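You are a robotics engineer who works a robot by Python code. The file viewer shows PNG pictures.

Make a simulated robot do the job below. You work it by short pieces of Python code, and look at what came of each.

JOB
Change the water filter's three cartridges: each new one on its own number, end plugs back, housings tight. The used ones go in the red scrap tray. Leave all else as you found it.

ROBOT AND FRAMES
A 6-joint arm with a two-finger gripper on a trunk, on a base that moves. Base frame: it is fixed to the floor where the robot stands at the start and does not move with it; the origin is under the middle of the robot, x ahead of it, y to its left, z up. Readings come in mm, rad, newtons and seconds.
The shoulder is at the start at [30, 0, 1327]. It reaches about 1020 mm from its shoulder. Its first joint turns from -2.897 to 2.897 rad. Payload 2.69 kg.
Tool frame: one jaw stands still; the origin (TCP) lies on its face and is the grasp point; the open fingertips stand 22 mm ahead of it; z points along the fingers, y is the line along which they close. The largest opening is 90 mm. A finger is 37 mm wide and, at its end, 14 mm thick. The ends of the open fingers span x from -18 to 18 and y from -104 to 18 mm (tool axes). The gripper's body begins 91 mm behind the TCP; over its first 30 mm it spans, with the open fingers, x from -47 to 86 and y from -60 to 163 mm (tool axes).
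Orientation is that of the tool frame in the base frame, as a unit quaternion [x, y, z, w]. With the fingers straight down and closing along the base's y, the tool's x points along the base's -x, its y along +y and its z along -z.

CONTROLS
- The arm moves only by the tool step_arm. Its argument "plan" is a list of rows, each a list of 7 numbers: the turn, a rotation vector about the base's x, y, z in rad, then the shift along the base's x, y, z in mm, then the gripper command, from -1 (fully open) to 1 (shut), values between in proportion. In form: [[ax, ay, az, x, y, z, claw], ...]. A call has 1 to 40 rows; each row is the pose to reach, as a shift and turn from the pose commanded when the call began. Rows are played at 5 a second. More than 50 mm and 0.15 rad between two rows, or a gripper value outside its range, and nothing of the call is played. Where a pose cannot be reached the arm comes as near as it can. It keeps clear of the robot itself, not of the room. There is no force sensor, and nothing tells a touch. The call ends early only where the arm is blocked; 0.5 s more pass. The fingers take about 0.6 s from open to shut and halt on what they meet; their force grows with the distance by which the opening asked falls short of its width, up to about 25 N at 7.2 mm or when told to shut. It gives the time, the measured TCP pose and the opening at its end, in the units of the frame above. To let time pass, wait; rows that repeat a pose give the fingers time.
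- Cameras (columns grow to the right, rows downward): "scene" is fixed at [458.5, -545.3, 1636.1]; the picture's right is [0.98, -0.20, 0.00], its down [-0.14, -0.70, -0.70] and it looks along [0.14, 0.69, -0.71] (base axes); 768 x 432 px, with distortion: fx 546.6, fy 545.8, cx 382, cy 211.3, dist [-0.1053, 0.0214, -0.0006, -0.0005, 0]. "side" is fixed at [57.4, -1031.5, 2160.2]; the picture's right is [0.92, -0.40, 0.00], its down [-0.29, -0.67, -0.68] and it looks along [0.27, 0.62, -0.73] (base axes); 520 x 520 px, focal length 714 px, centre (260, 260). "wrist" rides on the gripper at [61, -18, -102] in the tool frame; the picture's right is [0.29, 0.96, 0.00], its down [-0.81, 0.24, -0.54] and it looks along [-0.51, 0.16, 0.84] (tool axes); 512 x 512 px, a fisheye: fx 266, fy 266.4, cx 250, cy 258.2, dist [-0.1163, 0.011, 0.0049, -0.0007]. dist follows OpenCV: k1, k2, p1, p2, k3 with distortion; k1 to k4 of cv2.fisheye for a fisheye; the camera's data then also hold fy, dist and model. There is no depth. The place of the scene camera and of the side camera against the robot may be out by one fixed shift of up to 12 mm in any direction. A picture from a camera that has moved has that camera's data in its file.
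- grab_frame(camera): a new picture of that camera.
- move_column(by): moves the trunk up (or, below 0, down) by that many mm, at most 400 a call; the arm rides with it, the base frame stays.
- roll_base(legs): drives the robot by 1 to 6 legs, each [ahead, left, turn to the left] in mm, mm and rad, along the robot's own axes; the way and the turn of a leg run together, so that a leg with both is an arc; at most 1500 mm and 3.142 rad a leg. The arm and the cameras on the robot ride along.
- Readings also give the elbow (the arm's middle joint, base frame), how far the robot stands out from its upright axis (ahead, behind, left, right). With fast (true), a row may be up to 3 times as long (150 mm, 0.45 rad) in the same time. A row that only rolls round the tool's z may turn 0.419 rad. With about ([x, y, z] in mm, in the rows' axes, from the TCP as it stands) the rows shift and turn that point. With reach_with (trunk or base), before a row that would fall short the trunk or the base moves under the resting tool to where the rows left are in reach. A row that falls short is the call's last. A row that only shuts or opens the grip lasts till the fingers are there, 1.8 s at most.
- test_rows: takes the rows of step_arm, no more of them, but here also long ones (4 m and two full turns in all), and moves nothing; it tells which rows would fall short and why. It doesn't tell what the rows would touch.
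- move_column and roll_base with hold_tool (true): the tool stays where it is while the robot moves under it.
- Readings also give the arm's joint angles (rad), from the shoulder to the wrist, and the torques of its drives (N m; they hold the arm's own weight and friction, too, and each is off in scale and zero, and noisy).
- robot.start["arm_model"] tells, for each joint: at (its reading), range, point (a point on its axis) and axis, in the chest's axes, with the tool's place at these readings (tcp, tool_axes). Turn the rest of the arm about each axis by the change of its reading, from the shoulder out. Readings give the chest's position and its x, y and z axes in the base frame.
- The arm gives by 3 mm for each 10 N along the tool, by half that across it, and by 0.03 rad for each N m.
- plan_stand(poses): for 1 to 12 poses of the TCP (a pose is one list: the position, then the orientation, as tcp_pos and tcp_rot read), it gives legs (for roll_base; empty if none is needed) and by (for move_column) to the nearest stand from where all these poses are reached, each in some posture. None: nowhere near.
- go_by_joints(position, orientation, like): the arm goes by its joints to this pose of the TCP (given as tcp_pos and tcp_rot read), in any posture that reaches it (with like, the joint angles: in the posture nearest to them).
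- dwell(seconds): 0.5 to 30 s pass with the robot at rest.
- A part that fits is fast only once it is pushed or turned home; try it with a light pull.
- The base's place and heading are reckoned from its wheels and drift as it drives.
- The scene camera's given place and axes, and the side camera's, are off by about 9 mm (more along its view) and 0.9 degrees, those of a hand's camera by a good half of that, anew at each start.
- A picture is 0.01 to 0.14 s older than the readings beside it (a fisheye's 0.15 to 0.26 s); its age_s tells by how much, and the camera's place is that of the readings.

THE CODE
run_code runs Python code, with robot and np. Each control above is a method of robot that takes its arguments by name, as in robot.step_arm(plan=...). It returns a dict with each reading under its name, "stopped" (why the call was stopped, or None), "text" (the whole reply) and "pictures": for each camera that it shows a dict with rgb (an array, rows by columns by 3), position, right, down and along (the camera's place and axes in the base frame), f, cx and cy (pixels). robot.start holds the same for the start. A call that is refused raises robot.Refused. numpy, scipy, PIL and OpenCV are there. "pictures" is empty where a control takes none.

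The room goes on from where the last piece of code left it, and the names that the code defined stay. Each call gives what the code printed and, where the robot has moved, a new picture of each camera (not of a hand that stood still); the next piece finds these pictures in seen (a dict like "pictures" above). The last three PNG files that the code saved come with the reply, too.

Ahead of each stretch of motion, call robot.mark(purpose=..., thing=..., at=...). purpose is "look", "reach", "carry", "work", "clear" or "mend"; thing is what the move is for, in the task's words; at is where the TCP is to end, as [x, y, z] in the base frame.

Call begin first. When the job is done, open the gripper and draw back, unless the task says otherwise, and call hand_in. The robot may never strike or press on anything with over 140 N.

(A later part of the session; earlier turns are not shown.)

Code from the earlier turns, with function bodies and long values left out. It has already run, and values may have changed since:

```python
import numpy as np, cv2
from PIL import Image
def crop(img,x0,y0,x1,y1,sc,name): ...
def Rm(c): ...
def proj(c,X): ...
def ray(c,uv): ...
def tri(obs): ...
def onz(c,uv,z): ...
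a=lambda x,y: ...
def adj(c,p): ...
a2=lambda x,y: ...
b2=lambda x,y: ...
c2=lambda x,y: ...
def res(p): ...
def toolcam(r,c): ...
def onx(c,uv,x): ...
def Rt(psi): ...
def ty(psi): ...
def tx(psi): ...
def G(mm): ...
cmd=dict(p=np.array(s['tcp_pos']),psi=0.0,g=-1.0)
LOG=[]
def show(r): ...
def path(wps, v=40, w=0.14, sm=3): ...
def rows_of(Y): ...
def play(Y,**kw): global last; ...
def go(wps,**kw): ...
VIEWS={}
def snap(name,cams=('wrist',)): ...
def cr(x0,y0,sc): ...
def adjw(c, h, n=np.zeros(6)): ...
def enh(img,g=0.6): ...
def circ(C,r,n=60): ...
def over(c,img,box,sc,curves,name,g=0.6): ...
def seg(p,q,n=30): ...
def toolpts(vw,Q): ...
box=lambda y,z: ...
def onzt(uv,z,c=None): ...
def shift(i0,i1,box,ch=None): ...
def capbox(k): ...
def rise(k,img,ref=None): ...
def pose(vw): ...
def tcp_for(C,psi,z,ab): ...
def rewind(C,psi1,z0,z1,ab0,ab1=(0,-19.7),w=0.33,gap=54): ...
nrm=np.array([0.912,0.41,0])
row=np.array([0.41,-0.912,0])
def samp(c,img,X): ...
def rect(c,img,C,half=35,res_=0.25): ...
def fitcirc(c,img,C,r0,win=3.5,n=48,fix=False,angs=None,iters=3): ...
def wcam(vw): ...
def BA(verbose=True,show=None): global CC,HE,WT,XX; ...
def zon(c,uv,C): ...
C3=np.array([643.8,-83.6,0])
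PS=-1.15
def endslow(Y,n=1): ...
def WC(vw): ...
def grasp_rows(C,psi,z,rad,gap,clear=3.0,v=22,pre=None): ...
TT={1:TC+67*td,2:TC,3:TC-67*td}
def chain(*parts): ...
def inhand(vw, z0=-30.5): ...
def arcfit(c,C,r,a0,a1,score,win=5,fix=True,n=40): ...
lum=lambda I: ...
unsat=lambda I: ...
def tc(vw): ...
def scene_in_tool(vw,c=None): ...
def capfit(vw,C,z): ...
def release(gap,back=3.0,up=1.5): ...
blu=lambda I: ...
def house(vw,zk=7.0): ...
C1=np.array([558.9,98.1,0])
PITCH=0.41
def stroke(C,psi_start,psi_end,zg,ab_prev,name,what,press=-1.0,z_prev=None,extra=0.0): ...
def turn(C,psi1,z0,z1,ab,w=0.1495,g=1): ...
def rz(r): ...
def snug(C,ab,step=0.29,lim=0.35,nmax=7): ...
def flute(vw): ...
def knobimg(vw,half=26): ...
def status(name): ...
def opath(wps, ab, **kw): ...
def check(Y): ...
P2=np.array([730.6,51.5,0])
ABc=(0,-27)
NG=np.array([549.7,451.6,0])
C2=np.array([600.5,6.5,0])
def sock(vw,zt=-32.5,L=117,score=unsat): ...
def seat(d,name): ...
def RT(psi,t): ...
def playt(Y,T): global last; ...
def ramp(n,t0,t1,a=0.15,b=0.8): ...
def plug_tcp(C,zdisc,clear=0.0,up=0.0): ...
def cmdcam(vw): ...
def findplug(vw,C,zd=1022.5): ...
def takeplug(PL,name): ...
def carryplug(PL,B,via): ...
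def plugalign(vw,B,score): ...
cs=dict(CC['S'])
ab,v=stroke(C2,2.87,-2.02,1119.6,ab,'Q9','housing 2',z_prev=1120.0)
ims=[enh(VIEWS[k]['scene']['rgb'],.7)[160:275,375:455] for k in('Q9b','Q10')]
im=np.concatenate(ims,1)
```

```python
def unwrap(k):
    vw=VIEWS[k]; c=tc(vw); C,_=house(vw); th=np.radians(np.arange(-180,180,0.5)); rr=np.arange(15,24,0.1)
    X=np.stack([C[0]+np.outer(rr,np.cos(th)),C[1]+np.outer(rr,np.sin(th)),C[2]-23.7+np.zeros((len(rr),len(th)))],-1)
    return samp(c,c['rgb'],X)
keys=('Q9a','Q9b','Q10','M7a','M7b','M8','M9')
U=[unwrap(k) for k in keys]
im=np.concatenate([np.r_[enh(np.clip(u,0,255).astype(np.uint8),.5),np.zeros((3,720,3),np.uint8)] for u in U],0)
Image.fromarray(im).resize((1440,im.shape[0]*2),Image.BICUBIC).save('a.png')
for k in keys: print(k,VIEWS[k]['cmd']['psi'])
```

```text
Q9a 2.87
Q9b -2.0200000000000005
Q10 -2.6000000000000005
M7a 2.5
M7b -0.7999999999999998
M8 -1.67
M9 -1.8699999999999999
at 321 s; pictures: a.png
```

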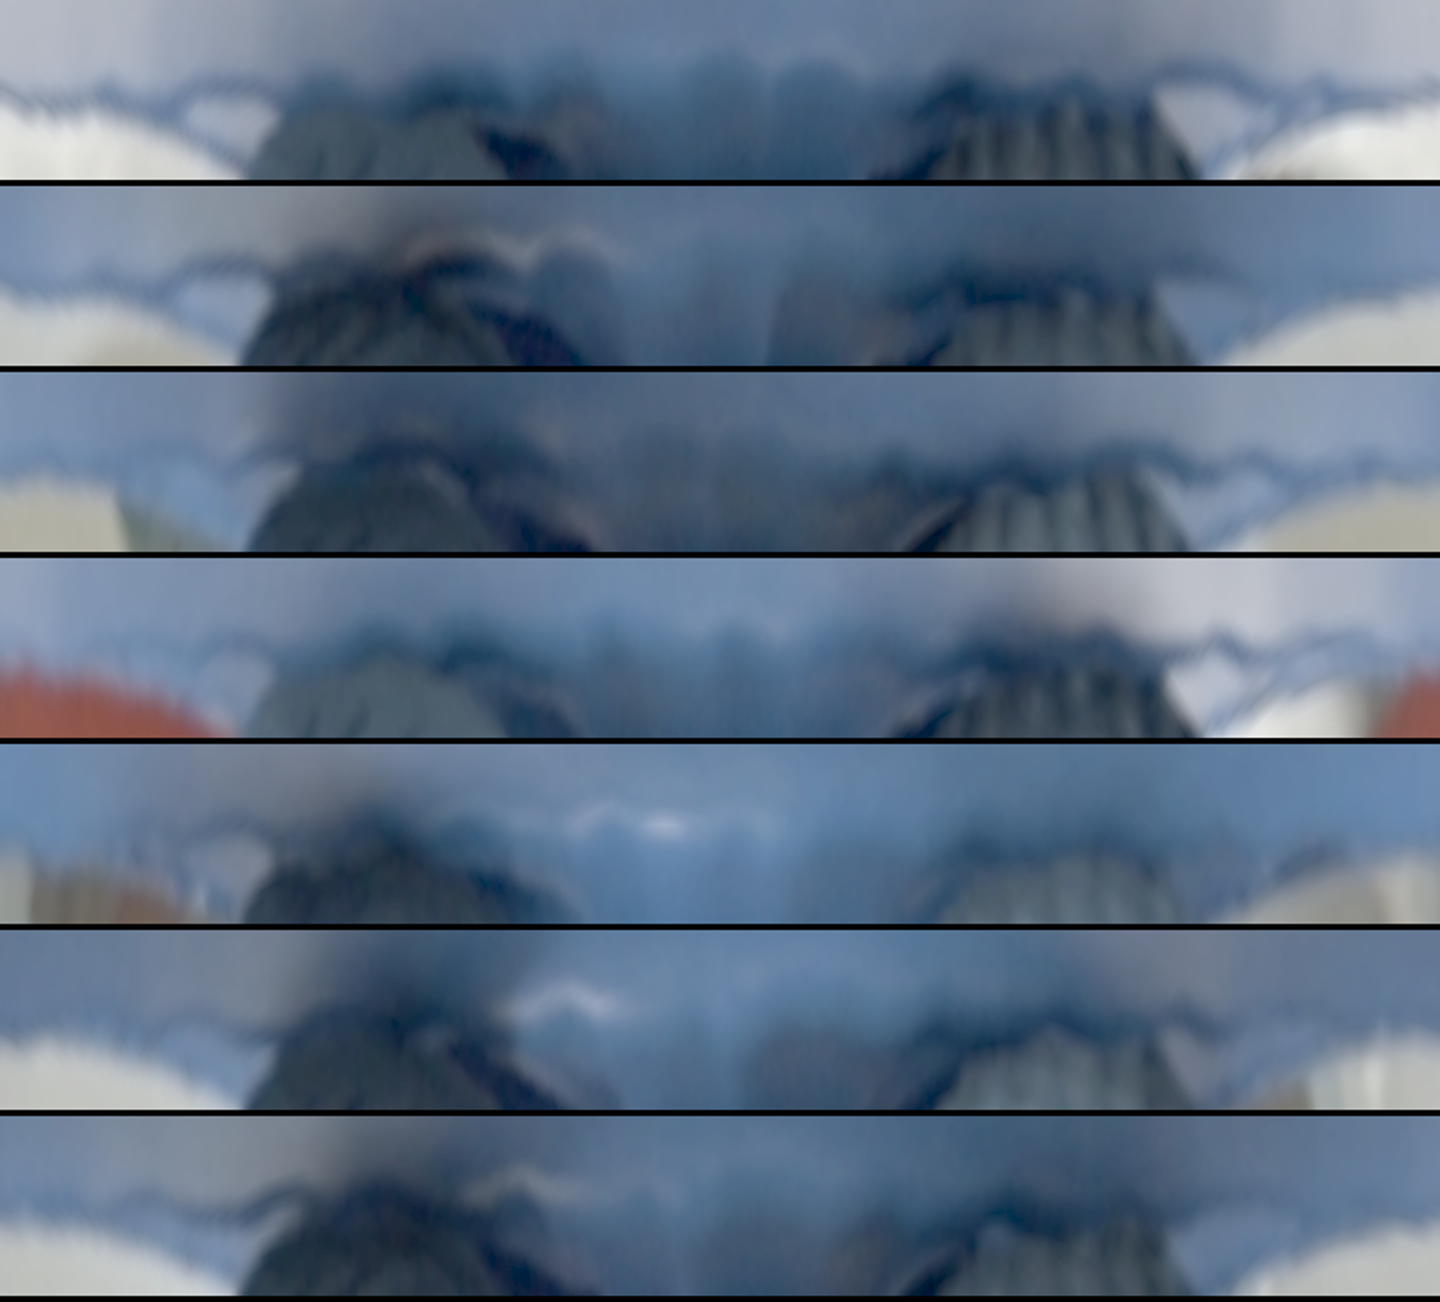

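```python
for k in ['Q6','Q7a','Q7b','Q8a','Q8b','Q9a','Q10']:
    vw=VIEWS[k]; o=capfit(vw,C3,1086.5); o1=capfit(vw,C1,1086.5)
    print(k,o[0].round(1),round(o[1],2),round(o[2],2),'| C1',o1[0].round(1),round(o1[1],2),round(o1[2],2))
cs['rgb']=VIEWS['Q10']['scene']['rgb']
for C_ in (C1,C2,C3): print(arcfit(cs,[C_[0],C_[1],942],36.5,190,320,blu,win=4))
for C_ in (C1,C3): print(fitcirc(cs,VIEWS['Q2']['scene']['rgb'],[C_[0],C_[1],1086.5],38,win=4,n=72,angs=np.radians(np.r_[np.linspace(-30,50,30),np.linspace(110,190,30)])))
print(2*C2-C1)
for c_,r_ in LOG:
    if 160<r_['time']<205: print(r_['time'],round(c_['psi'],2),c_['p'].round(1),r_['finger_gap'],r_['joint torques'][6],r_['tcp_pos'])
```

```text
Q6 [ 639.   -85.5 1086.5] 37.65 0.28 | C1 [ 556.6  101.8 1086.5] 38.6 0.56
Q7a [ 642.7  -84.1 1086.5] 37.49 0.12 | C1 [ 559.9   98.5 1086.5] 38.43 0.71
Q7b [ 641.   -84.4 1086.5] 37.75 0.3 | C1 [ 560.2   97.8 1086.5] 39.96 0.65
Q8a [ 641.9  -83.6 1086.5] 37.37 0.13 | C1 [ 559.7   99.1 1086.5] 38.57 0.56
Q8b [ 639.8  -84.8 1086.5] 37.66 0.33 | C1 [ 561.9   98.3 1086.5] 39.18 0.36
Q9a [ 642.3  -83.7 1086.5] 37.37 0.19 | C1 [ 561.    98.2 1086.5] 39.73 0.68
Q10 [ 642.2  -83.4 1086.5] 36.51 0.88 | C1 [ 560.8   98.2 1086.5] 38.37 0.38
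(array([558.06,  97.56, 942.  ]), np.float64(36.5), 0.2)
(array([599.8,   6.3, 942. ]), np.float64(36.5), 0.14)
(array([642.38, -85.56, 942.  ]), np.float64(36.5), 0.19)
(array([ 557.94625243,   95.89596313, 1086.5       ]), np.float64(38.3270162826256), np.float64(0.4042543943479302), 60)
(array([ 642.9157699 ,  -85.89432151, 1086.5       ]), np.float64(37.518884434801286), np.float64(0.310252837199684), 60)
[642.1 -85.1   0. ]
160.3 -1.87 [ 578.1   93.8 1117. ] 39.9 0.3 [578.7, 93.9, 1117.5]
164.8 -2.75 [ 608.8  -11.3 1117.3] 40.4 -0.15 [609.0, -12.3, 1117.3]
173.0 2.89 [ 596.5  -12.7 1119.8] 40.4 -0.03 [596.7, -13.1, 1120.1]
178.5 -2.9 [ 605.2  -12.4 1119.7] 39.9 -0.19 [606.9, -12.5, 1118.7]
186.8 2.88 [ 595.2  -12.3 1122.1] 39.9 -0.13 [594.9, -11.3, 1121.5]
192.7 -2.9 [ 605.2  -12.4 1122.1] 40.4 -0.2 [604.5, -13.6, 1122.4]
201.1 2.88 [ 595.2  -12.3 1124.8] 40.4 -0.2 [595.1, -12.1, 1125.3]
204.7 0.5 [ 591.1   24.  1124.7] 40.0 -0.2 [590.5, 24.1, 1124.4]
at 321 s; pictures: none, as the robot has not moved
```

```python
C3=np.array([642.2,-84.6,0]); PLO,PHI=-3.04,2.72
Yr=release(54,3.5,0); p=Yr[-1,:3]
Y=chain(lambda:Yr,lambda:grasp_rows(C3,PLO,1117.3,19.8,54,clear=3.5,v=14,pre=[(np.r_[p[:2],1143],cmd['psi'],G(54),16),(tcp_for(C2*.7+C3*.3,-2.75,1151,(0,-23.3)),-2.75,G(54),26),(tcp_for(C3,PLO,1148,(0,-23.3)),PLO,G(54),26),(tcp_for(C3,PLO,1138,(0,-23.3)),PLO,G(54),12)]))
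print(Y.round(1).tolist()); check(Y)
robot.mark(purpose='clear',thing='housing 2',at=list(Y[3,:3])); play(Y[:2])
robot.mark(purpose='reach',thing='housing 3',at=list(Y[-1,:3])); r=play(Y[2:])
v,Ct,Cb=status('R1')
```

```text
[[612.3, -9.5, 1115.9, -2.6, -0.2], [614.1, -12.5, 1117.9, -2.6, -0.2], [614.1, -12.5, 1125.6, -2.6, -0.2], [615.2, -16.6, 1139.2, -2.6, -0.2], [619.4, -32.4, 1148.1, -2.7, -0.2], [626.5, -55.7, 1150.4, -2.8, -0.2], [634.6, -79.1, 1149.3, -2.9, -0.2], [641.6, -99.3, 1146.8, -3.0, -0.2], [644.6, -107.8, 1138.8, -3.0, -0.2], [644.6, -107.8, 1126.0, -3.0, -0.2], [644.6, -107.8, 1119.3, -3.0, -0.2], [644.2, -104.3, 1117.3, -3.0, -0.1], [644.2, -104.3, 1117.3, -3.0, 1.0]]
13 rows; max step 24.8 0.11 every row is in reach
t 322.3 stop None tcp [614.3, -14.0, 1120.8] err [ 0.2 -1.5  2.9] rot err [-0.001  0.002 -0.001] gap 53.7
   q [0.023, 0.716, 0.0, 1.676, -0.002, 0.747, 2.581] tau [0.36, -25.43, -1.0, -7.39, 0.0, 0.11, -0.24]
t 325.1 stop None tcp [644.1, -105.4, 1117.5] err [-0.1 -1.1  0.2] rot err [ 0.     0.    -0.002] gap 40.3
   q [0.169, 0.792, 0.0, 1.522, 0.002, 0.824, 2.873] tau [3.04, -26.43, -0.12, -8.83, -0.74, 0.02, -0.16]
R1 cap in tool [ -0.53 -19.91  31.9 ] cap [ 641.8  -85.  1086. ] tcp [ 644.3 -104.8 1117.9]
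at 325 s; pictures: scene, wrist, side
```

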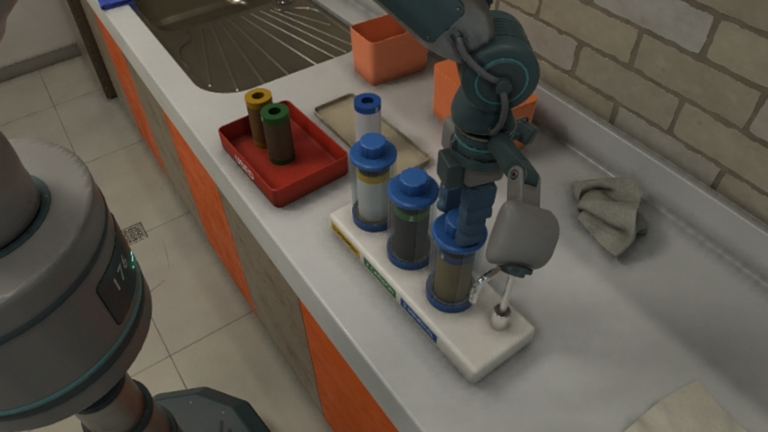

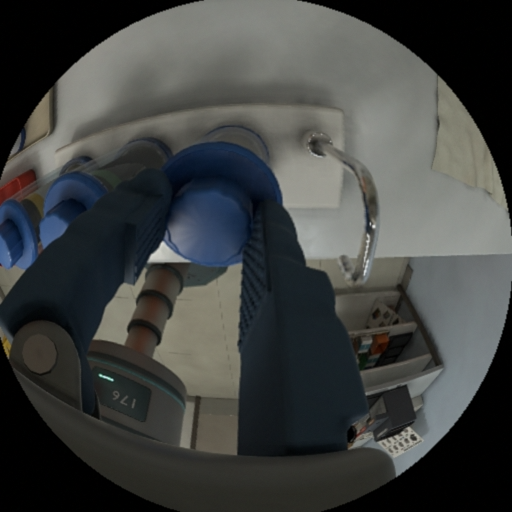

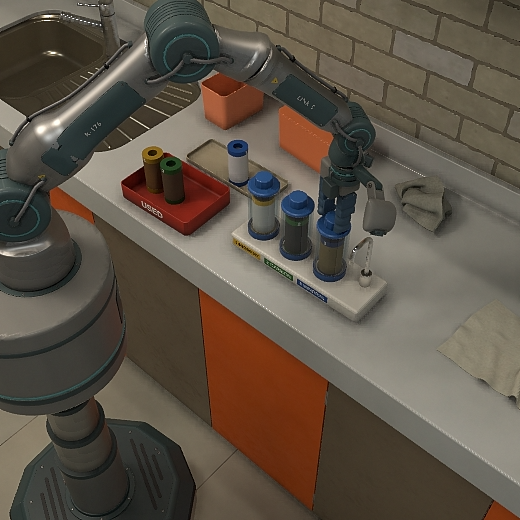

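```python
C3=np.array([642.0,-84.8,0]); ab=(-0.4,-19.75)
Y=turn(C3,PHI,1117.4,1117.4+PITCH*(PHI-PLO),ab); check(Y)
robot.mark(purpose='work',thing='housing 3: unscrew',at=list(Y[-1,:3]))
r=play(Y); v,Ct,Cb=status('R2')
```

```text
40 rows; max step 2.9 0.148 every row is in reach
t 333.5 stop None tcp [634.8, -102.6, 1120.1] err [0.5 0.4 0.3] rot err [0.004 0.007 0.002] gap 40.3
   q [0.169, 0.771, 0.0, 1.557, 0.002, 0.817, -2.892] tau [2.15, -26.54, -0.03, -7.99, -0.82, -0.6, -0.07]
R2 cap in tool [ -0.56 -19.97  32.66] cap [ 642.1  -83.7 1088.2] tcp [ 634.7 -102.3 1120.9]
at 334 s; pictures: scene, wrist, side
```

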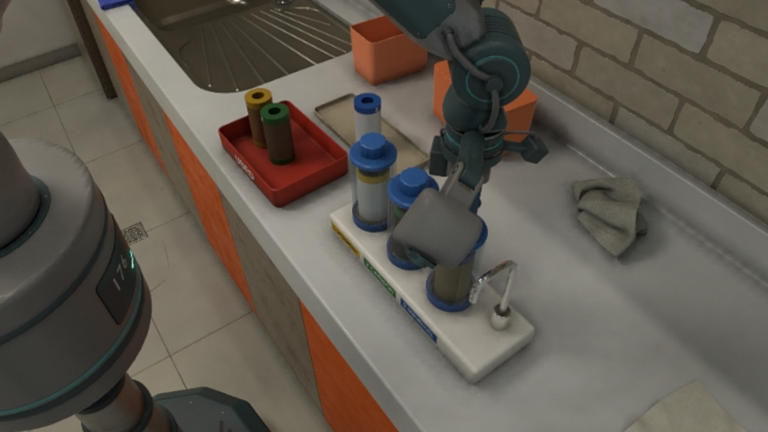

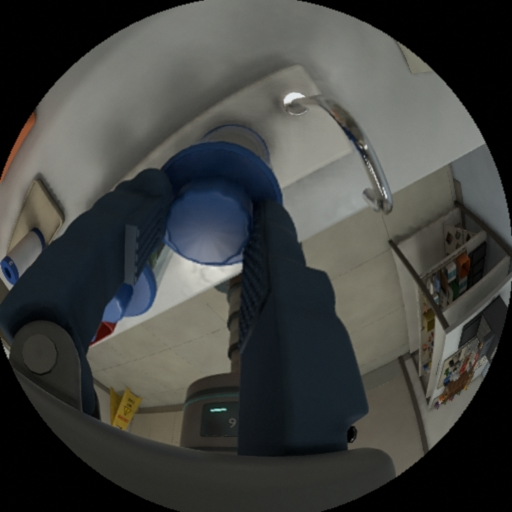

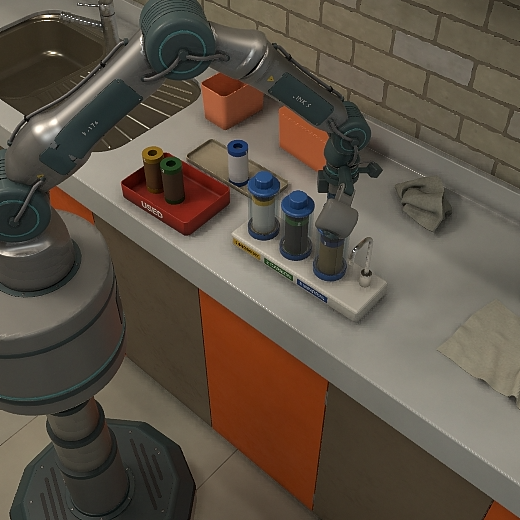

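```python
C3=np.array([642.0,-84.6,0])
ab,v=stroke(C3,PLO,PHI,1119.7,ab,'R3','housing 3',press=0)
assert not last['stopped']
ab,v=stroke(C3,PLO,PHI,1122.1,ab,'R4','housing 3',press=0)
```

```text
t 339.3 stop None tcp [644.0, -103.6, 1120.5] err [0.  0.6 0.8] rot err [ 0.002  0.    -0.006] gap 40.1
   q [0.169, 0.789, 0.0, 1.52, 0.002, 0.831, 2.873] tau [2.18, -26.44, -1.48, -8.98, -0.89, -0.21, -0.08]
R3a cap in tool [ -0.46 -19.61  32.06] cap [ 642.1  -84.  1088.9] tcp [ 644.4 -103.5 1120.9]
t 347.7 stop None tcp [634.5, -101.9, 1122.9] err [0.2 0.9 0.2] rot err [ 0.001  0.006 -0.001] gap 40.1
   q [0.169, 0.766, 0.0, 1.557, 0.002, 0.822, -2.889] tau [2.94, -26.73, -0.92, -8.93, -0.94, -0.68, -0.05]
R3b cap in tool [ -0.49 -19.8   33.01] cap [ 642.1  -83.7 1090.6] tcp [ 634.6 -102.1 1123.7]
t 353.0 stop None tcp [644.7, -104.0, 1121.5] err [ 0.7  0.2 -0.6] rot err [-0.002 -0.    -0.004] gap 40.5
   q [0.169, 0.785, 0.0, 1.524, -0.002, 0.831, 2.876] tau [3.13, -26.73, -1.46, -8.18, -0.89, 0.02, -0.09]
R4a cap in tool [ -0.38 -19.86  30.84] cap [ 642.3  -84.2 1091. ] tcp [ 644.6 -103.9 1121.9]
t 361.4 stop None tcp [634.2, -102.0, 1125.9] err [-0.1  0.8  1.5] rot err [0.002 0.01  0.002] gap 40.5
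   q [0.169, 0.766, 0.0, 1.553, 0.002, 0.831, -2.89] tau [3.56, -26.96, -1.22, -9.28, -0.99, -0.69, -0.05]
R4b cap in tool [ -0.29 -19.84  31.7 ] cap [ 641.7  -83.3 1094.5] tcp [ 634.2 -101.6 1126.2]
at 361 s; pictures: scene, wrist, side
```

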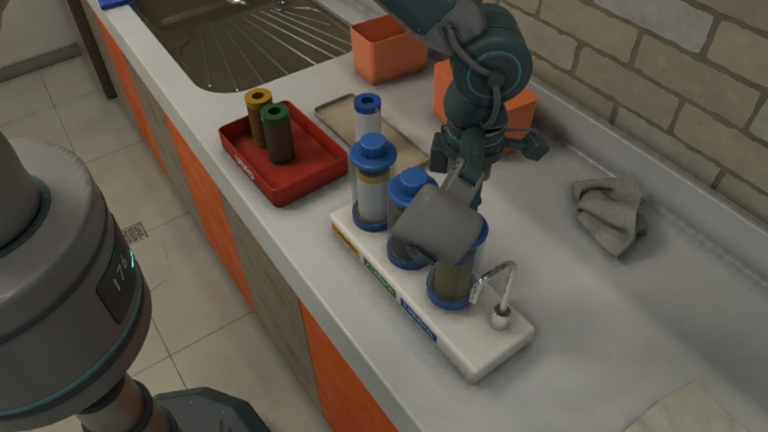

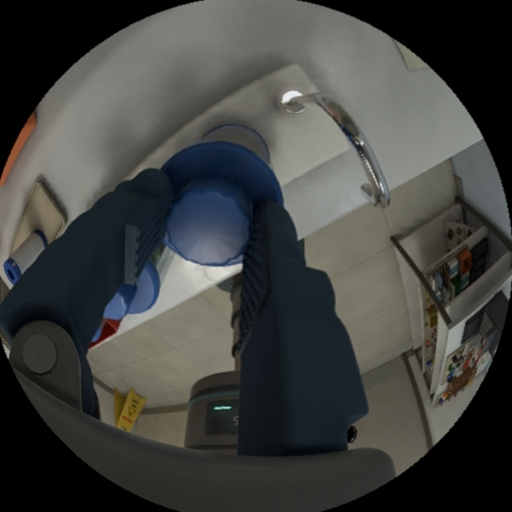

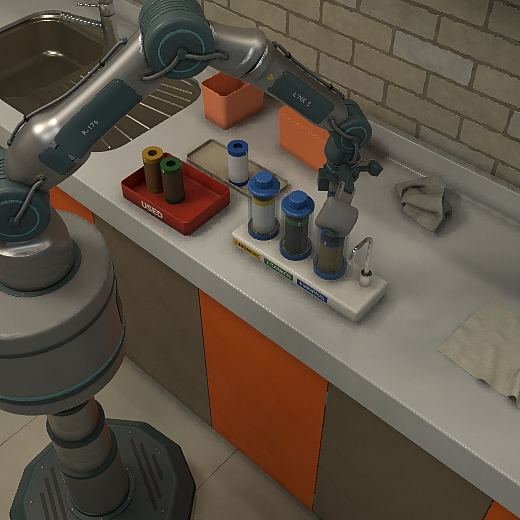

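```python
ab,v=stroke(C3,0.4,PHI,1124.7,ab,'R5','housing 3',press=0.3,extra=2)
for k in('R4b','R5a','R5b'):
    cs['rgb']=VIEWS[k]['scene']['rgb']; print(k,arcfit(cs,[C3[0],C3[1],950],36.5,190,300,blu,win=5),arcfit(cs,[C1[0],C1[1],942],36.5,190,300,blu,win=4))
ims=[enh(VIEWS[k]['scene']['rgb'],.7)[255:385,410:545] for k in('R1','R5b')]
im=np.concatenate(ims,1); Image.fromarray(im).resize((im.shape[1]*5,im.shape[0]*5),Image.BICUBIC).save('b.png')
for c_,r_ in LOG:
    if 204<r_['time']<250: print(r_['time'],round(c_['psi'],2),c_['p'].round(1),r_['finger_gap'],r_['tcp_pos'])
```

```text
t 365.0 stop None tcp [634.5, -65.1, 1126.0] err [0.2 1.4 1.3] rot err [ 0.001  0.004 -0.006] gap 39.7
   q [0.108, 0.75, 0.0, 1.581, 0.002, 0.808, -0.504] tau [1.64, -27.31, -1.12, -7.78, -0.54, -0.1, -0.19]
R5a cap in tool [ -1.22 -19.82  31.37] cap [ 643.   -83.2 1095.3] tcp [ 634.3  -65.4 1126.7]
t 369.7 stop None tcp [635.5, -103.3, 1128.1] err [ 0.5 -0.2 -0.8] rot err [ 0.001  0.004 -0.008] gap 39.7
   q [0.169, 0.759, 0.0, 1.553, 0.0, 0.831, -2.885] tau [-0.07, -27.9, -1.04, -8.72, -0.11, 0.15, -0.13]
R5b cap in tool [ -1.53 -19.93  30.97] cap [ 643.3  -84.8 1098. ] tcp [ 636.5 -103.6 1128.9]
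R4b (array([642.42, -85.97, 950.  ]), np.float64(36.5), 0.32) (array([557.74,  97.72, 942.  ]), np.float64(36.5), 0.16)
R5a (array([642.51, -86.07, 950.  ]), np.float64(36.5), 0.31) (array([557.62,  97.83, 942.  ]), np.float64(36.5), 0.19)
R5b (array([642.77, -83.44, 950.  ]), np.float64(36.5), 0.25) (array([557.87,  97.66, 942.  ]), np.float64(36.5), 0.22)
204.7 0.5 [ 591.1   24.  1124.7] 40.0 [590.5, 24.1, 1124.4]
208.6 2.85 [ 596.   -12.6 1128.3] 40.0 [597.2, -13.6, 1128.4]
209.2 2.85 [ 596.   -12.6 1130.3] 40.0 [596.0, -13.0, 1131.5]
214.2 0.5 [ 719.8   68.6 1074. ] 40.0 [720.9, 68.2, 1075.2]
220.8 -1.15 [ 625.1   17.7 1027.7] 58.6 [625.0, 17.2, 1028.5]
225.7 -1.15 [437.2 344.9 989. ] 58.6 [437.3, 344.6, 989.5]
230.9 -1.15 [574.3 462.6 988.3] 57.6 [575.7, 461.6, 989.3]
236.7 -1.15 [ 625.    19.5 1064. ] 57.6 [624.3, 18.5, 1062.7]
237.9 -1.15 [ 625.3   22.1 1046. ] 57.2 [625.0, 20.6, 1047.3]
239.2 -1.15 [ 625.3   22.1 1025.5] 57.2 [625.3, 21.0, 1027.6]
244.3 -1.15 [ 422.3  340.3 1068. ] 27.8 [423.8, 341.3, 1068.4]
245.7 -1.15 [ 419.2  336.1 1045.2] 12.3 [419.4, 336.1, 1048.2]
at 370 s; pictures: scene, wrist, side, b.png
```

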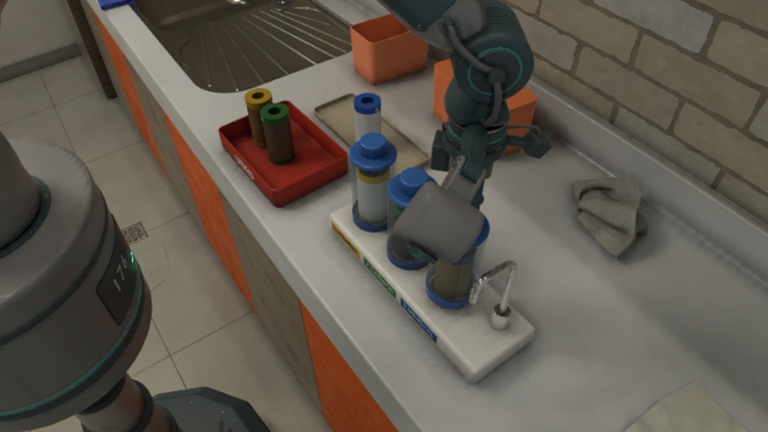

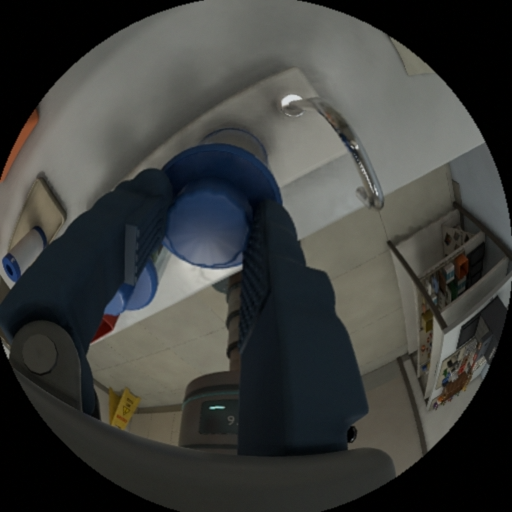

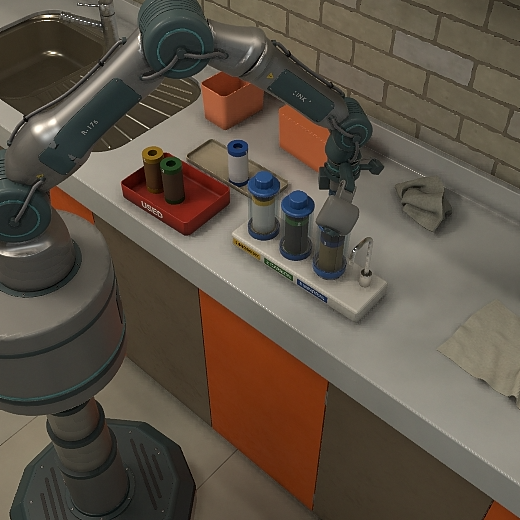

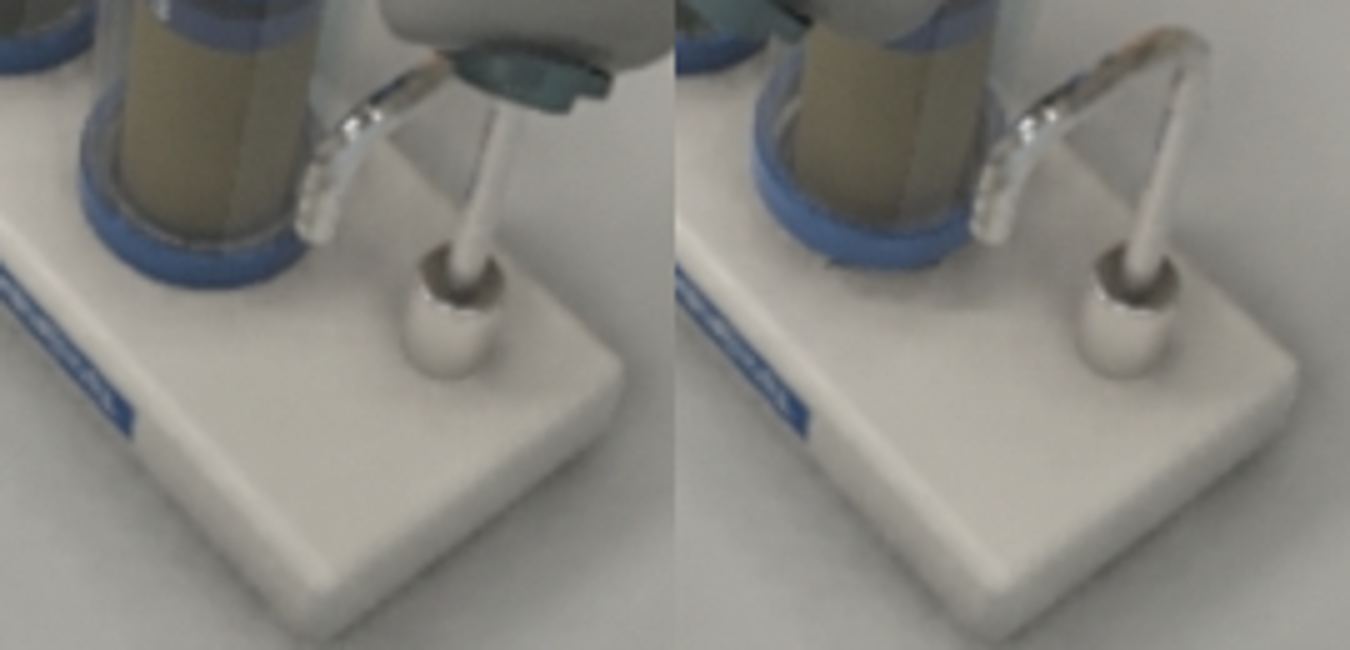

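```python
P3=C3+137*nrm+4*row; print(P3)
cs['rgb']=VIEWS['R5b']['scene']['rgb']
over(cs,cs['rgb'],(400,150,680,350),4,[circ(np.r_[P3[:2],899],36.5),circ(np.r_[P3[:2],1043],38),circ(np.r_[P2[:2],899],36.5)],'a.png')
ab=(-1.3,-19.8); Cu=np.array([642.3,-84.7,0])
Y=opath([(Cu,1142,PHI,1,8),(Cu,1240,PHI-0.3,1,36),(Cu+3*nrm,1272,PHI-0.45,1,36),(Cu+35*nrm,1286,PHI-0.65,1,36),(P3-30*nrm,1272,PHI-0.95,1,40),(P3,1230,PHI-1.2,1,42),(P3,1100,PHI-1.85,1,36),(P3,1080,PHI-1.9,1,12),(P3,1073.5,PHI-1.9,1,6)],ab)
print(Y[:,:4].round(1).tolist()); check(Y)
```

```text
[768.584 -32.078   0.   ]
[[635.1, -103.2, 1131.5, 2.7], [635.0, -103.1, 1139.2, 2.7], [634.3, -102.9, 1158.4, 2.7], [632.9, -102.2, 1186.5, 2.6], [631.4, -100.9, 1220.1, 2.5], [632.6, -98.1, 1249.6, 2.4], [640.4, -92.0, 1270.8, 2.2], [657.3, -82.0, 1280.1, 2.1], [681.9, -69.2, 1279.9, 2.0], [707.2, -56.3, 1271.3, 1.8], [728.4, -44.8, 1256.4, 1.7], [741.2, -36.5, 1235.1, 1.6], [747.5, -31.0, 1210.1, 1.4], [749.2, -27.8, 1183.7, 1.3], [749.9, -25.3, 1156.9, 1.2], [751.0, -22.8, 1130.2, 1.0], [752.1, -21.1, 1107.8, 0.9], [752.8, -20.0, 1090.9, 0.9], [753.1, -19.6, 1080.9, 0.8], [753.2, -19.5, 1075.4, 0.8], [753.2, -19.5, 1073.5, 0.8]]
21 rows; max step 33.6 0.134 every row is in reach
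at 370 s; pictures: scene, wrist, side, a.png
```

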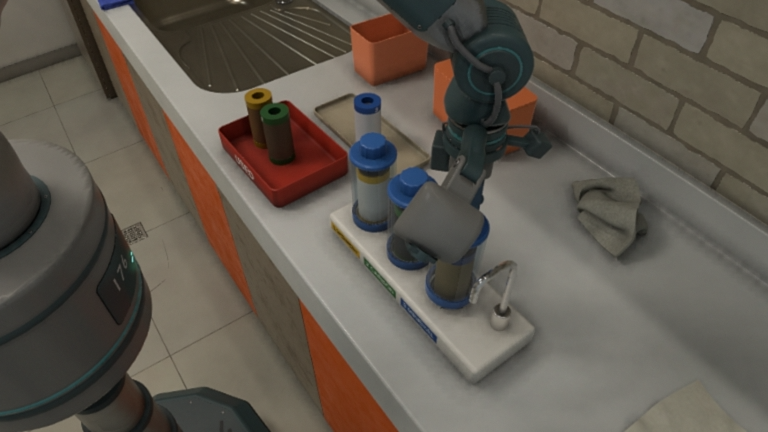

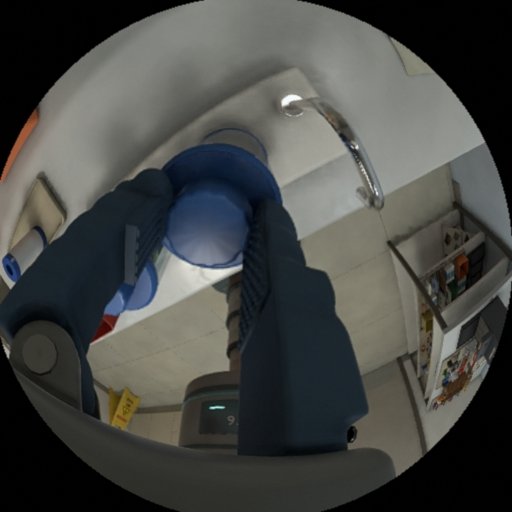

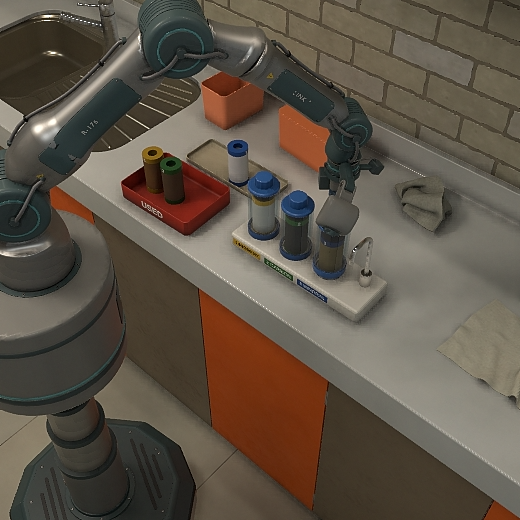

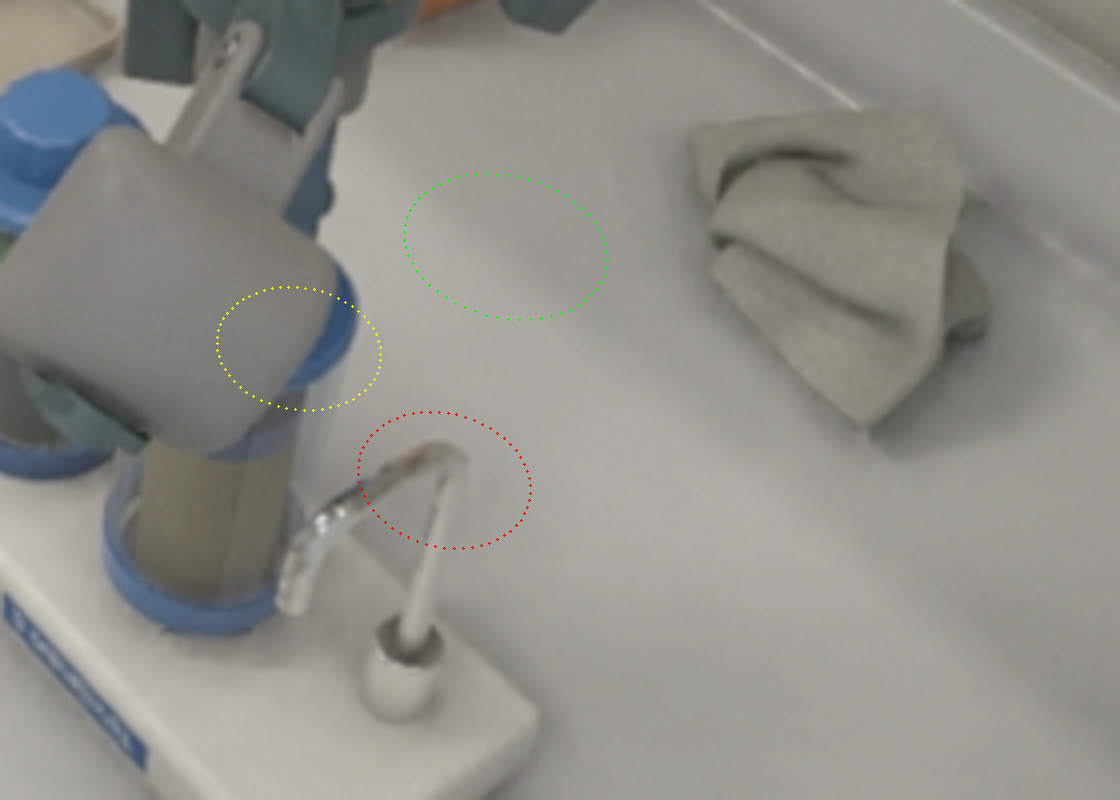

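```python
robot.mark(purpose='carry',thing='housing 3 off to the counter',at=list(Y[-1,:3]))
r=play(Y); v,Ct,Cb=status('R6'); print(house(v))
cs['rgb']=v['scene']['rgb']; print('ring',arcfit(cs,[C3[0],C3[1],955],29.3,170,340,lum,win=3)); print('cart top',fitcirc(cs,cs['rgb'],[C3[0],C3[1],1060],27,win=3,fix=True))
crop(enh(cs['rgb'],.7),410,200,570,320,6,'a.png')
```

```text
t 374.2 stop None tcp [755.5, -17.7, 1073.8] err [2.3 1.8 0.3] rot err [ 0.003 -0.001 -0.001] gap 39.7
   q [0.026, 1.096, 0.0, 1.021, 0.002, 1.019, -0.846] tau [0.63, -32.76, -1.14, -9.88, -0.22, -0.05, -0.05]
R6 cap in tool [ -1.37 -19.84  30.96] cap [ 770.4  -31.  1043.3] tcp [ 754.9  -18.5 1074.3]
(array([ -1.37, -19.84,  30.96]), (array([ -1.23, -19.86, 175.46]), np.float64(36.5), 0.27))
ring (array([642.92, -84.86, 955.  ]), np.float64(29.3), 0.19)
cart top (array([ 642.66758216,  -86.43225096, 1060.        ]), np.float64(26.991332824650144), np.float64(0.37950138358613117), 48)
at 374 s; pictures: scene, wrist, side, a.png
```

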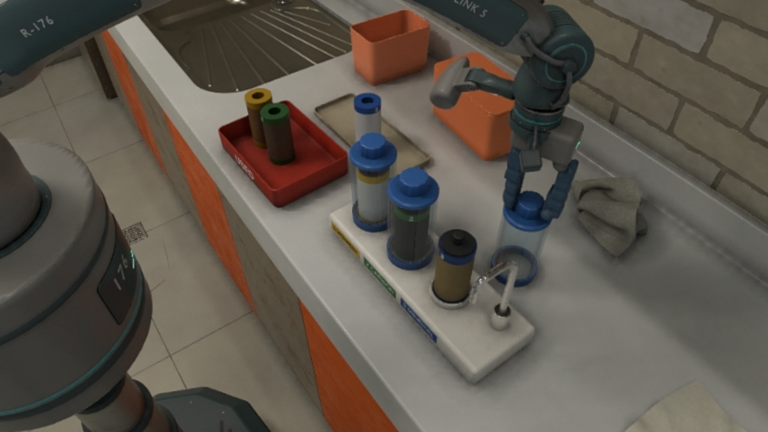

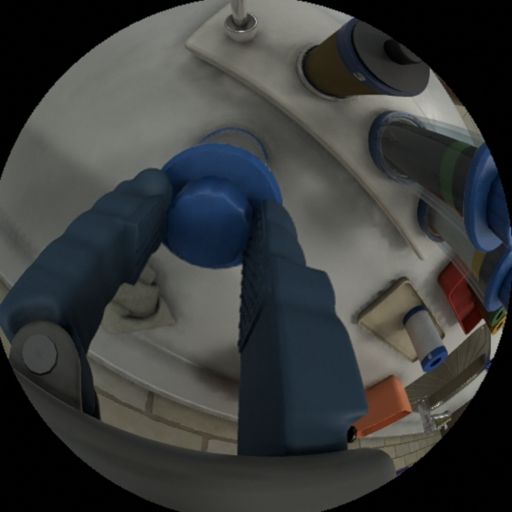

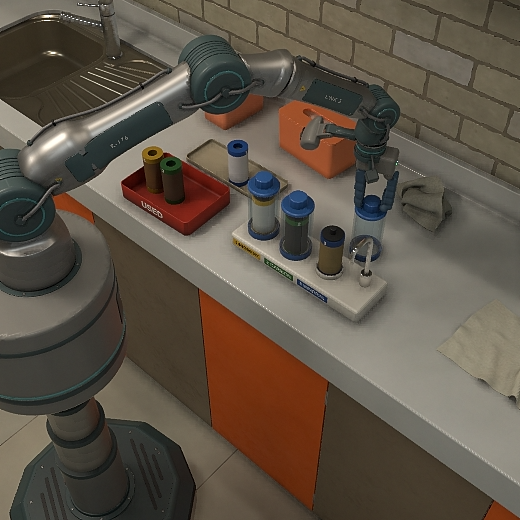

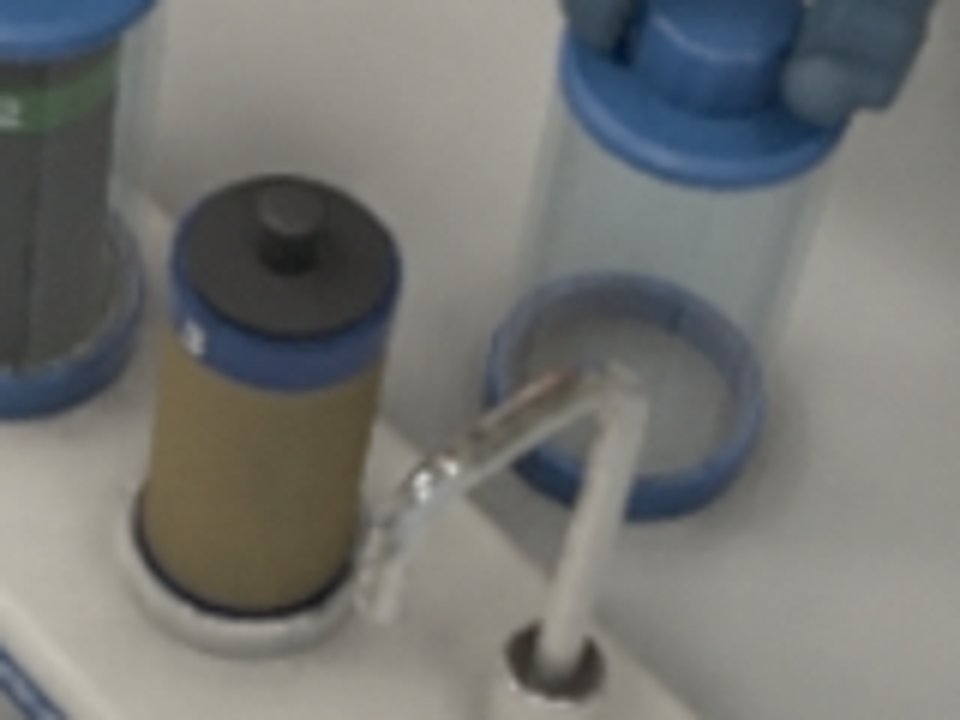

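```python
P3=np.array([769.5,-31.6,0]); C3=np.array([642.4,-84.8,0])
Yr=release(54,3.5,0); p=Yr[-1,:3]; ps=cmd['psi']
A=lambda C_,psi,z,r_=31.5: tcp_for(C_,psi,z,(0,-r_))
Y=chain(lambda:Yr,lambda:grasp_rows(C3,PS,1027.7,27,74,clear=4.5,v=22,pre=[(np.r_[p[:2],1104],ps-0.05,G(54),16),(A(P3*.6+C3*.4,-0.1,1140),-0.1,G(66),30),(A(C3+8*nrm,-0.95,1136),-0.95,G(74),30),(A(C3,PS,1110),PS,G(74),22)]))
print(Y.round(1).tolist()); check(Y)
robot.mark(purpose='clear',thing='housing 3',at=list(Y[3,:3])); play(Y[:2])
robot.mark(purpose='reach',thing='used cartridge 3',at=list(Y[-1,:3])); r=play(Y[2:])
v=snap('S1',('wrist','scene','side')); print(pose(v)[0])
```

```text
[[753.2, -19.5, 1073.5, 0.8, -0.2], [750.7, -17.1, 1075.5, 0.8, -0.2], [750.7, -17.1, 1083.2, 0.8, -0.2], [750.4, -17.2, 1097.8, 0.8, -0.2], [747.8, -17.6, 1107.5, 0.7, -0.2], [743.4, -18.2, 1113.1, 0.6, -0.3], [738.9, -18.9, 1118.6, 0.4, -0.3], [734.5, -19.6, 1124.2, 0.3, -0.3], [730.0, -20.3, 1129.7, 0.1, -0.4], [725.6, -21.0, 1135.3, 0.0, -0.4], [720.2, -23.5, 1138.8, -0.1, -0.5], [713.4, -29.1, 1139.3, -0.3, -0.5], [706.1, -35.6, 1138.6, -0.4, -0.5], [698.7, -42.2, 1138.0, -0.5, -0.6], [691.4, -48.8, 1137.4, -0.7, -0.6], [684.1, -55.3, 1136.8, -0.8, -0.6], [677.4, -61.8, 1133.6, -0.9, -0.6], [673.1, -67.9, 1122.0, -1.1, -0.6], [671.4, -71.4, 1103.1, -1.1, -0.6], [671.2, -71.9, 1082.4, -1.2, -0.6], [671.2, -71.9, 1061.3, -1.2, -0.6], [671.2, -71.9, 1040.2, -1.2, -0.6], [671.2, -71.9, 1029.7, -1.2, -0.6], [667.0, -73.8, 1027.7, -1.2, -0.5], [667.0, -73.8, 1027.7, -1.2, 1.0]]
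25 rows; max step 21.1 0.134 every row is in reach
t 376.0 stop None tcp [751.9, -18.3, 1075.5] err [ 1.2 -1.2  0. ] rot err [0.001 0.003 0.001] gap 54.0
   q [0.026, 1.084, 0.0, 1.04, 0.002, 1.014, -0.846] tau [0.94, -32.48, -0.39, -9.15, -0.07, 0.06, -0.17]
t 381.6 stop None tcp [667.2, -74.3, 1028.9] err [ 0.2 -0.5  1.2] rot err [-0.001  0.006 -0.   ] gap 59.1
   q [0.115, 0.976, 0.0, 1.431, -0.005, 0.737, 1.04] tau [0.45, -29.07, -0.87, -7.91, -0.08, -0.31, -0.22]
[ 667.58374485  -74.3761383  1029.24653998]
at 382 s; pictures: scene, wrist, side
```

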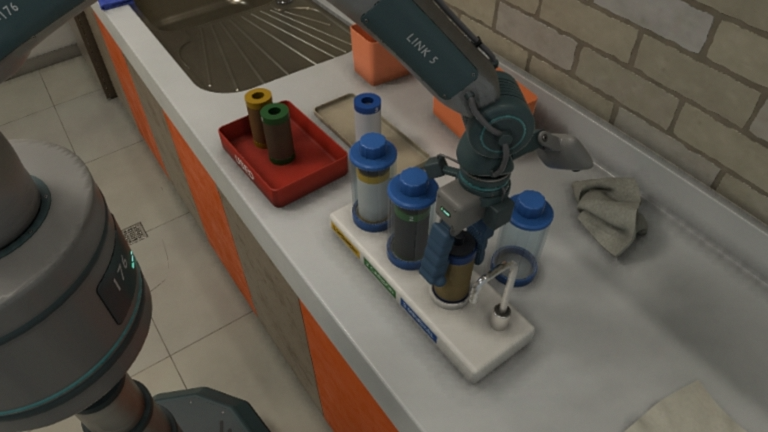

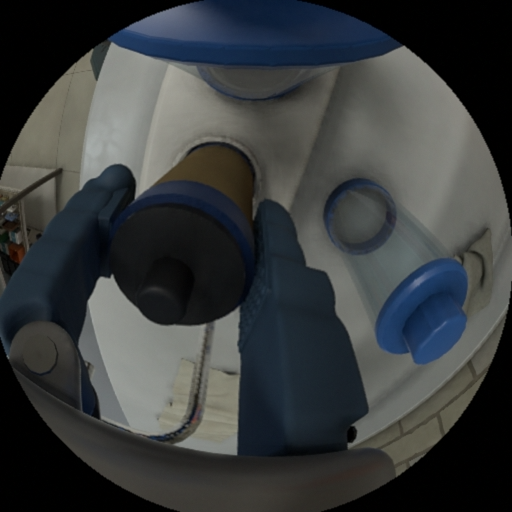

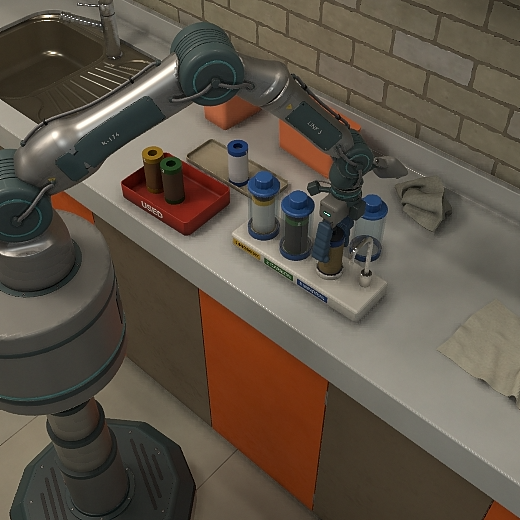

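```python
cs['rgb']=v['scene']['rgb']
over(cs,cs['rgb'],(200,70,440,220),5,[circ(np.r_[TT[3][:2],903],27),circ(np.r_[TT[2][:2],903],27),circ(np.array([590.8,332.5,1020]),27)],'a.png')
print('new blue',fitcirc(cs,cs['rgb'],[590.8,332.5,1020],27,win=3,fix=True))
for k in ['Q3','Q4']:
    c=WC(VIEWS[k]); print(k,fitcirc(c,c['rgb'],[590.8,332.5,1020],27,win=4,fix=True))
Cu=(cmd['p']-27*ty(PS))*[1,1,0]
Y=opath([(Cu,1040,PS,1,8),(Cu,1078,PS,1,22),(Cu-45*nrm,1088,PS,1,30),(Cu-118*nrm-18*row,1088,PS,1,38),(C1-128*nrm-30*row,1085,PS,1,44),(TT[3]+25*row-8*nrm,1075,PS,1,40),(TT[3],1050,PS,1,24),(TT[3],1000,PS,1,22),(TT[3],989,PS,1,7)],ABc)
print(Y[:,:3].round(0).tolist()); check(Y)
ax=Y[:,:2]-27*ty(PS)[:2]
for C_ in (C1,C2): print(np.linalg.norm(ax-C_[:2],axis=1).min(), np.linalg.norm(Y[:,:2]+15*ty(PS)[:2]-C_[:2],axis=1).min())
```

```text
new blue (array([ 589.52116382,  330.94518879, 1020.        ]), np.float64(26.999558632543017), np.float64(0.27946537357281187), 48)
Q3 (array([ 589.60776484,  329.96297981, 1020.        ]), np.float64(26.992414872863613), np.float64(0.45788693772036737), 48)
Q4 None
[[667.0, -74.0, 1030.0], [667.0, -74.0, 1037.0], [667.0, -74.0, 1052.0], [662.0, -76.0, 1067.0], [647.0, -83.0, 1080.0], [621.0, -91.0, 1086.0], [588.0, -99.0, 1088.0], [557.0, -90.0, 1088.0], [532.0, -67.0, 1087.0], [513.0, -29.0, 1087.0], [493.0, 9.0, 1086.0], [474.0, 47.0, 1086.0], [462.0, 85.0, 1084.0], [458.0, 124.0, 1083.0], [461.0, 163.0, 1081.0], [465.0, 201.0, 1078.0], [467.0, 236.0, 1074.0], [468.0, 264.0, 1065.0], [468.0, 279.0, 1049.0], [467.0, 285.0, 1029.0], [467.0, 285.0, 1011.0], [467.0, 285.0, 998.0], [467.0, 285.0, 991.0], [467.0, 285.0, 989.0]]
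24 rows; max step 42.8 0.0 every row is in reach
123.79796305339542 83.43175374864637
100.45546276833325 79.82671922503928
at 382 s; pictures: scene, wrist, side, a.png
```

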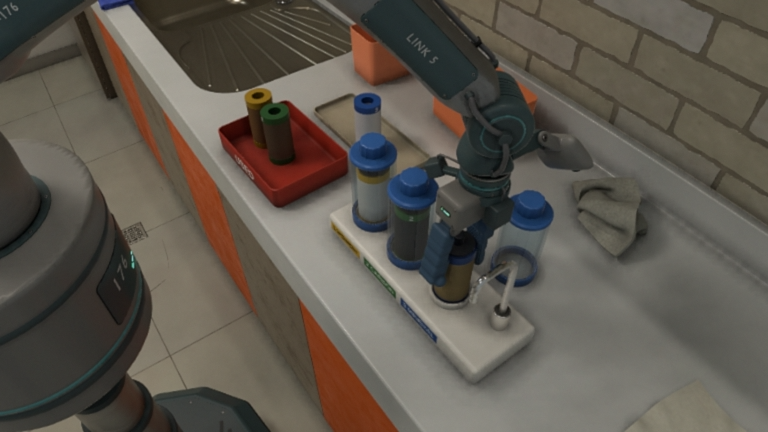

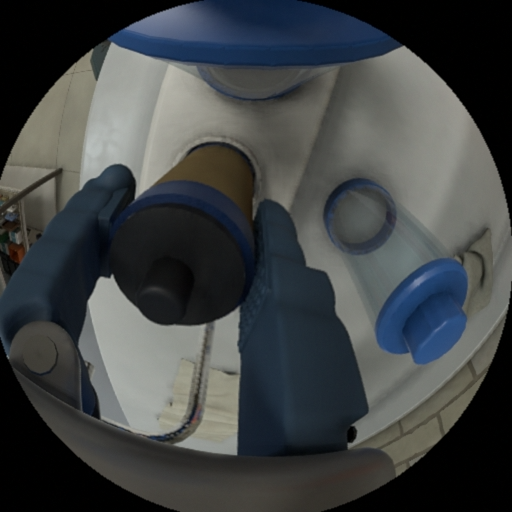

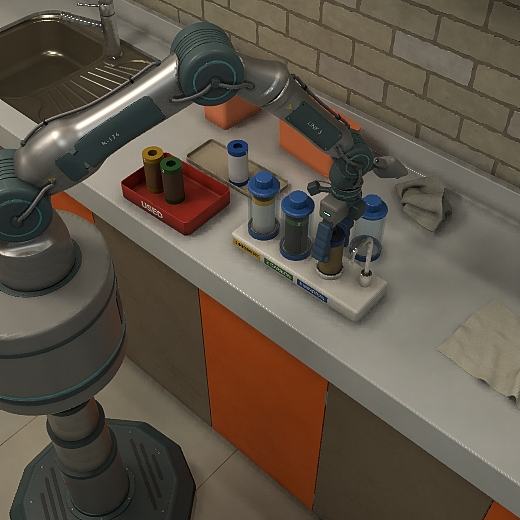

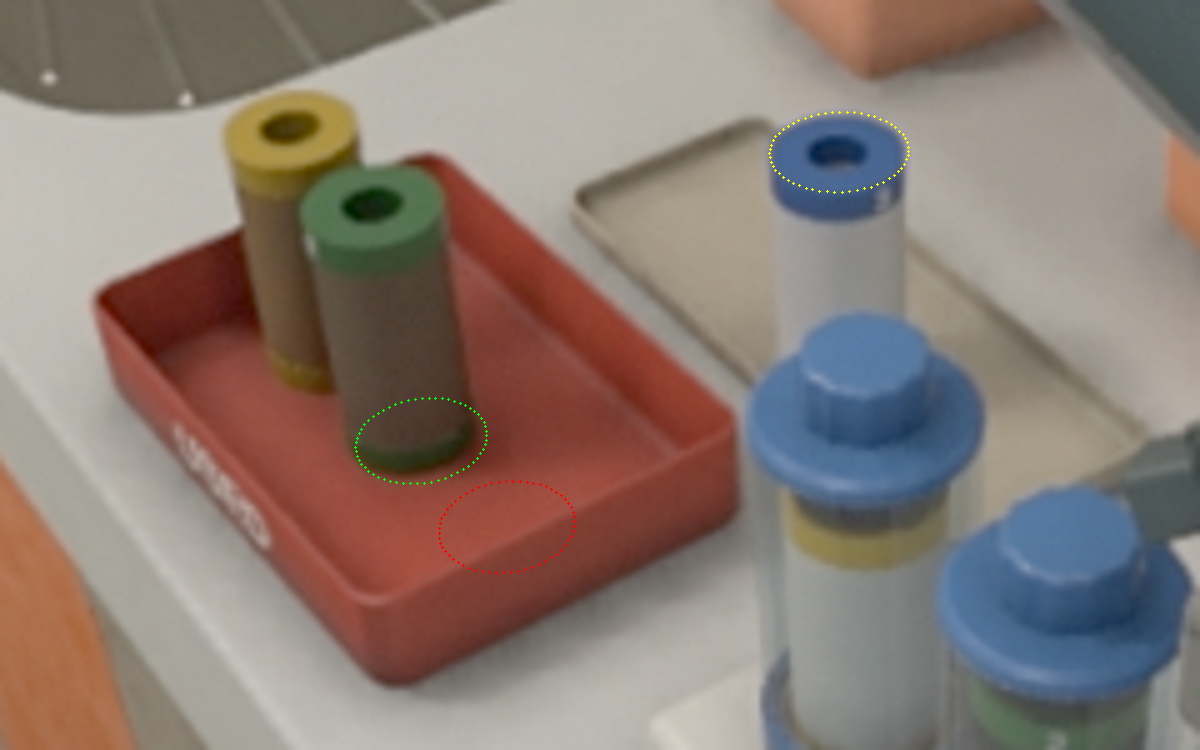

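```python
robot.mark(purpose='carry',thing='used cartridge 3 to the red scrap tray',at=list(Y[-1,:3]))
r=play(Y); v=snap('S2',('wrist','scene','side')); print(pose(v)[0])
cs['rgb']=v['scene']['rgb']; print('ring',arcfit(cs,[C3[0],C3[1],955],29.3,0,360,lum,win=3))
crop(enh(cs['rgb'],.7),200,70,440,220,5,'a.png')
for c_,r_ in LOG:
    if 225<r_['time']<232: print(r_['time'],round(c_['psi'],2),c_['p'].round(1),r_['finger_gap'],r_['tcp_pos'])
print(fitcirc(cs,VIEWS['O1']['scene']['rgb'],[549.7,451.6,1020],27,win=3,fix=True), NG, inhand(VIEWS['O5'])[0])
```

```text
t 387.4 stop None tcp [466.3, 284.4, 990.0] err [-0.8 -0.5  1. ] rot err [-0.002  0.004 -0.   ] gap 59.1
   q [-0.579, 0.866, 0.0, 1.873, -0.002, 0.403, 1.733] tau [0.76, -26.21, -0.46, -4.53, -0.05, 0.03, -0.03]
[466.45668368 284.94651084 989.98843152]
ring (array([642.71, -85.04, 955.  ]), np.float64(29.29), 0.12)
225.7 -1.15 [437.2 344.9 989. ] 58.6 [437.3, 344.6, 989.5]
230.9 -1.15 [574.3 462.6 988.3] 57.6 [575.7, 461.6, 989.3]
(array([ 548.53108176,  450.1146465 , 1020.        ]), np.float64(26.999663070904614), np.float64(0.34424308907073886), 47) [549.7 451.6   0. ] [ -1.52910114 -25.63558172 -32.68776217]
at 387 s; pictures: scene, wrist, side, a.png
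```

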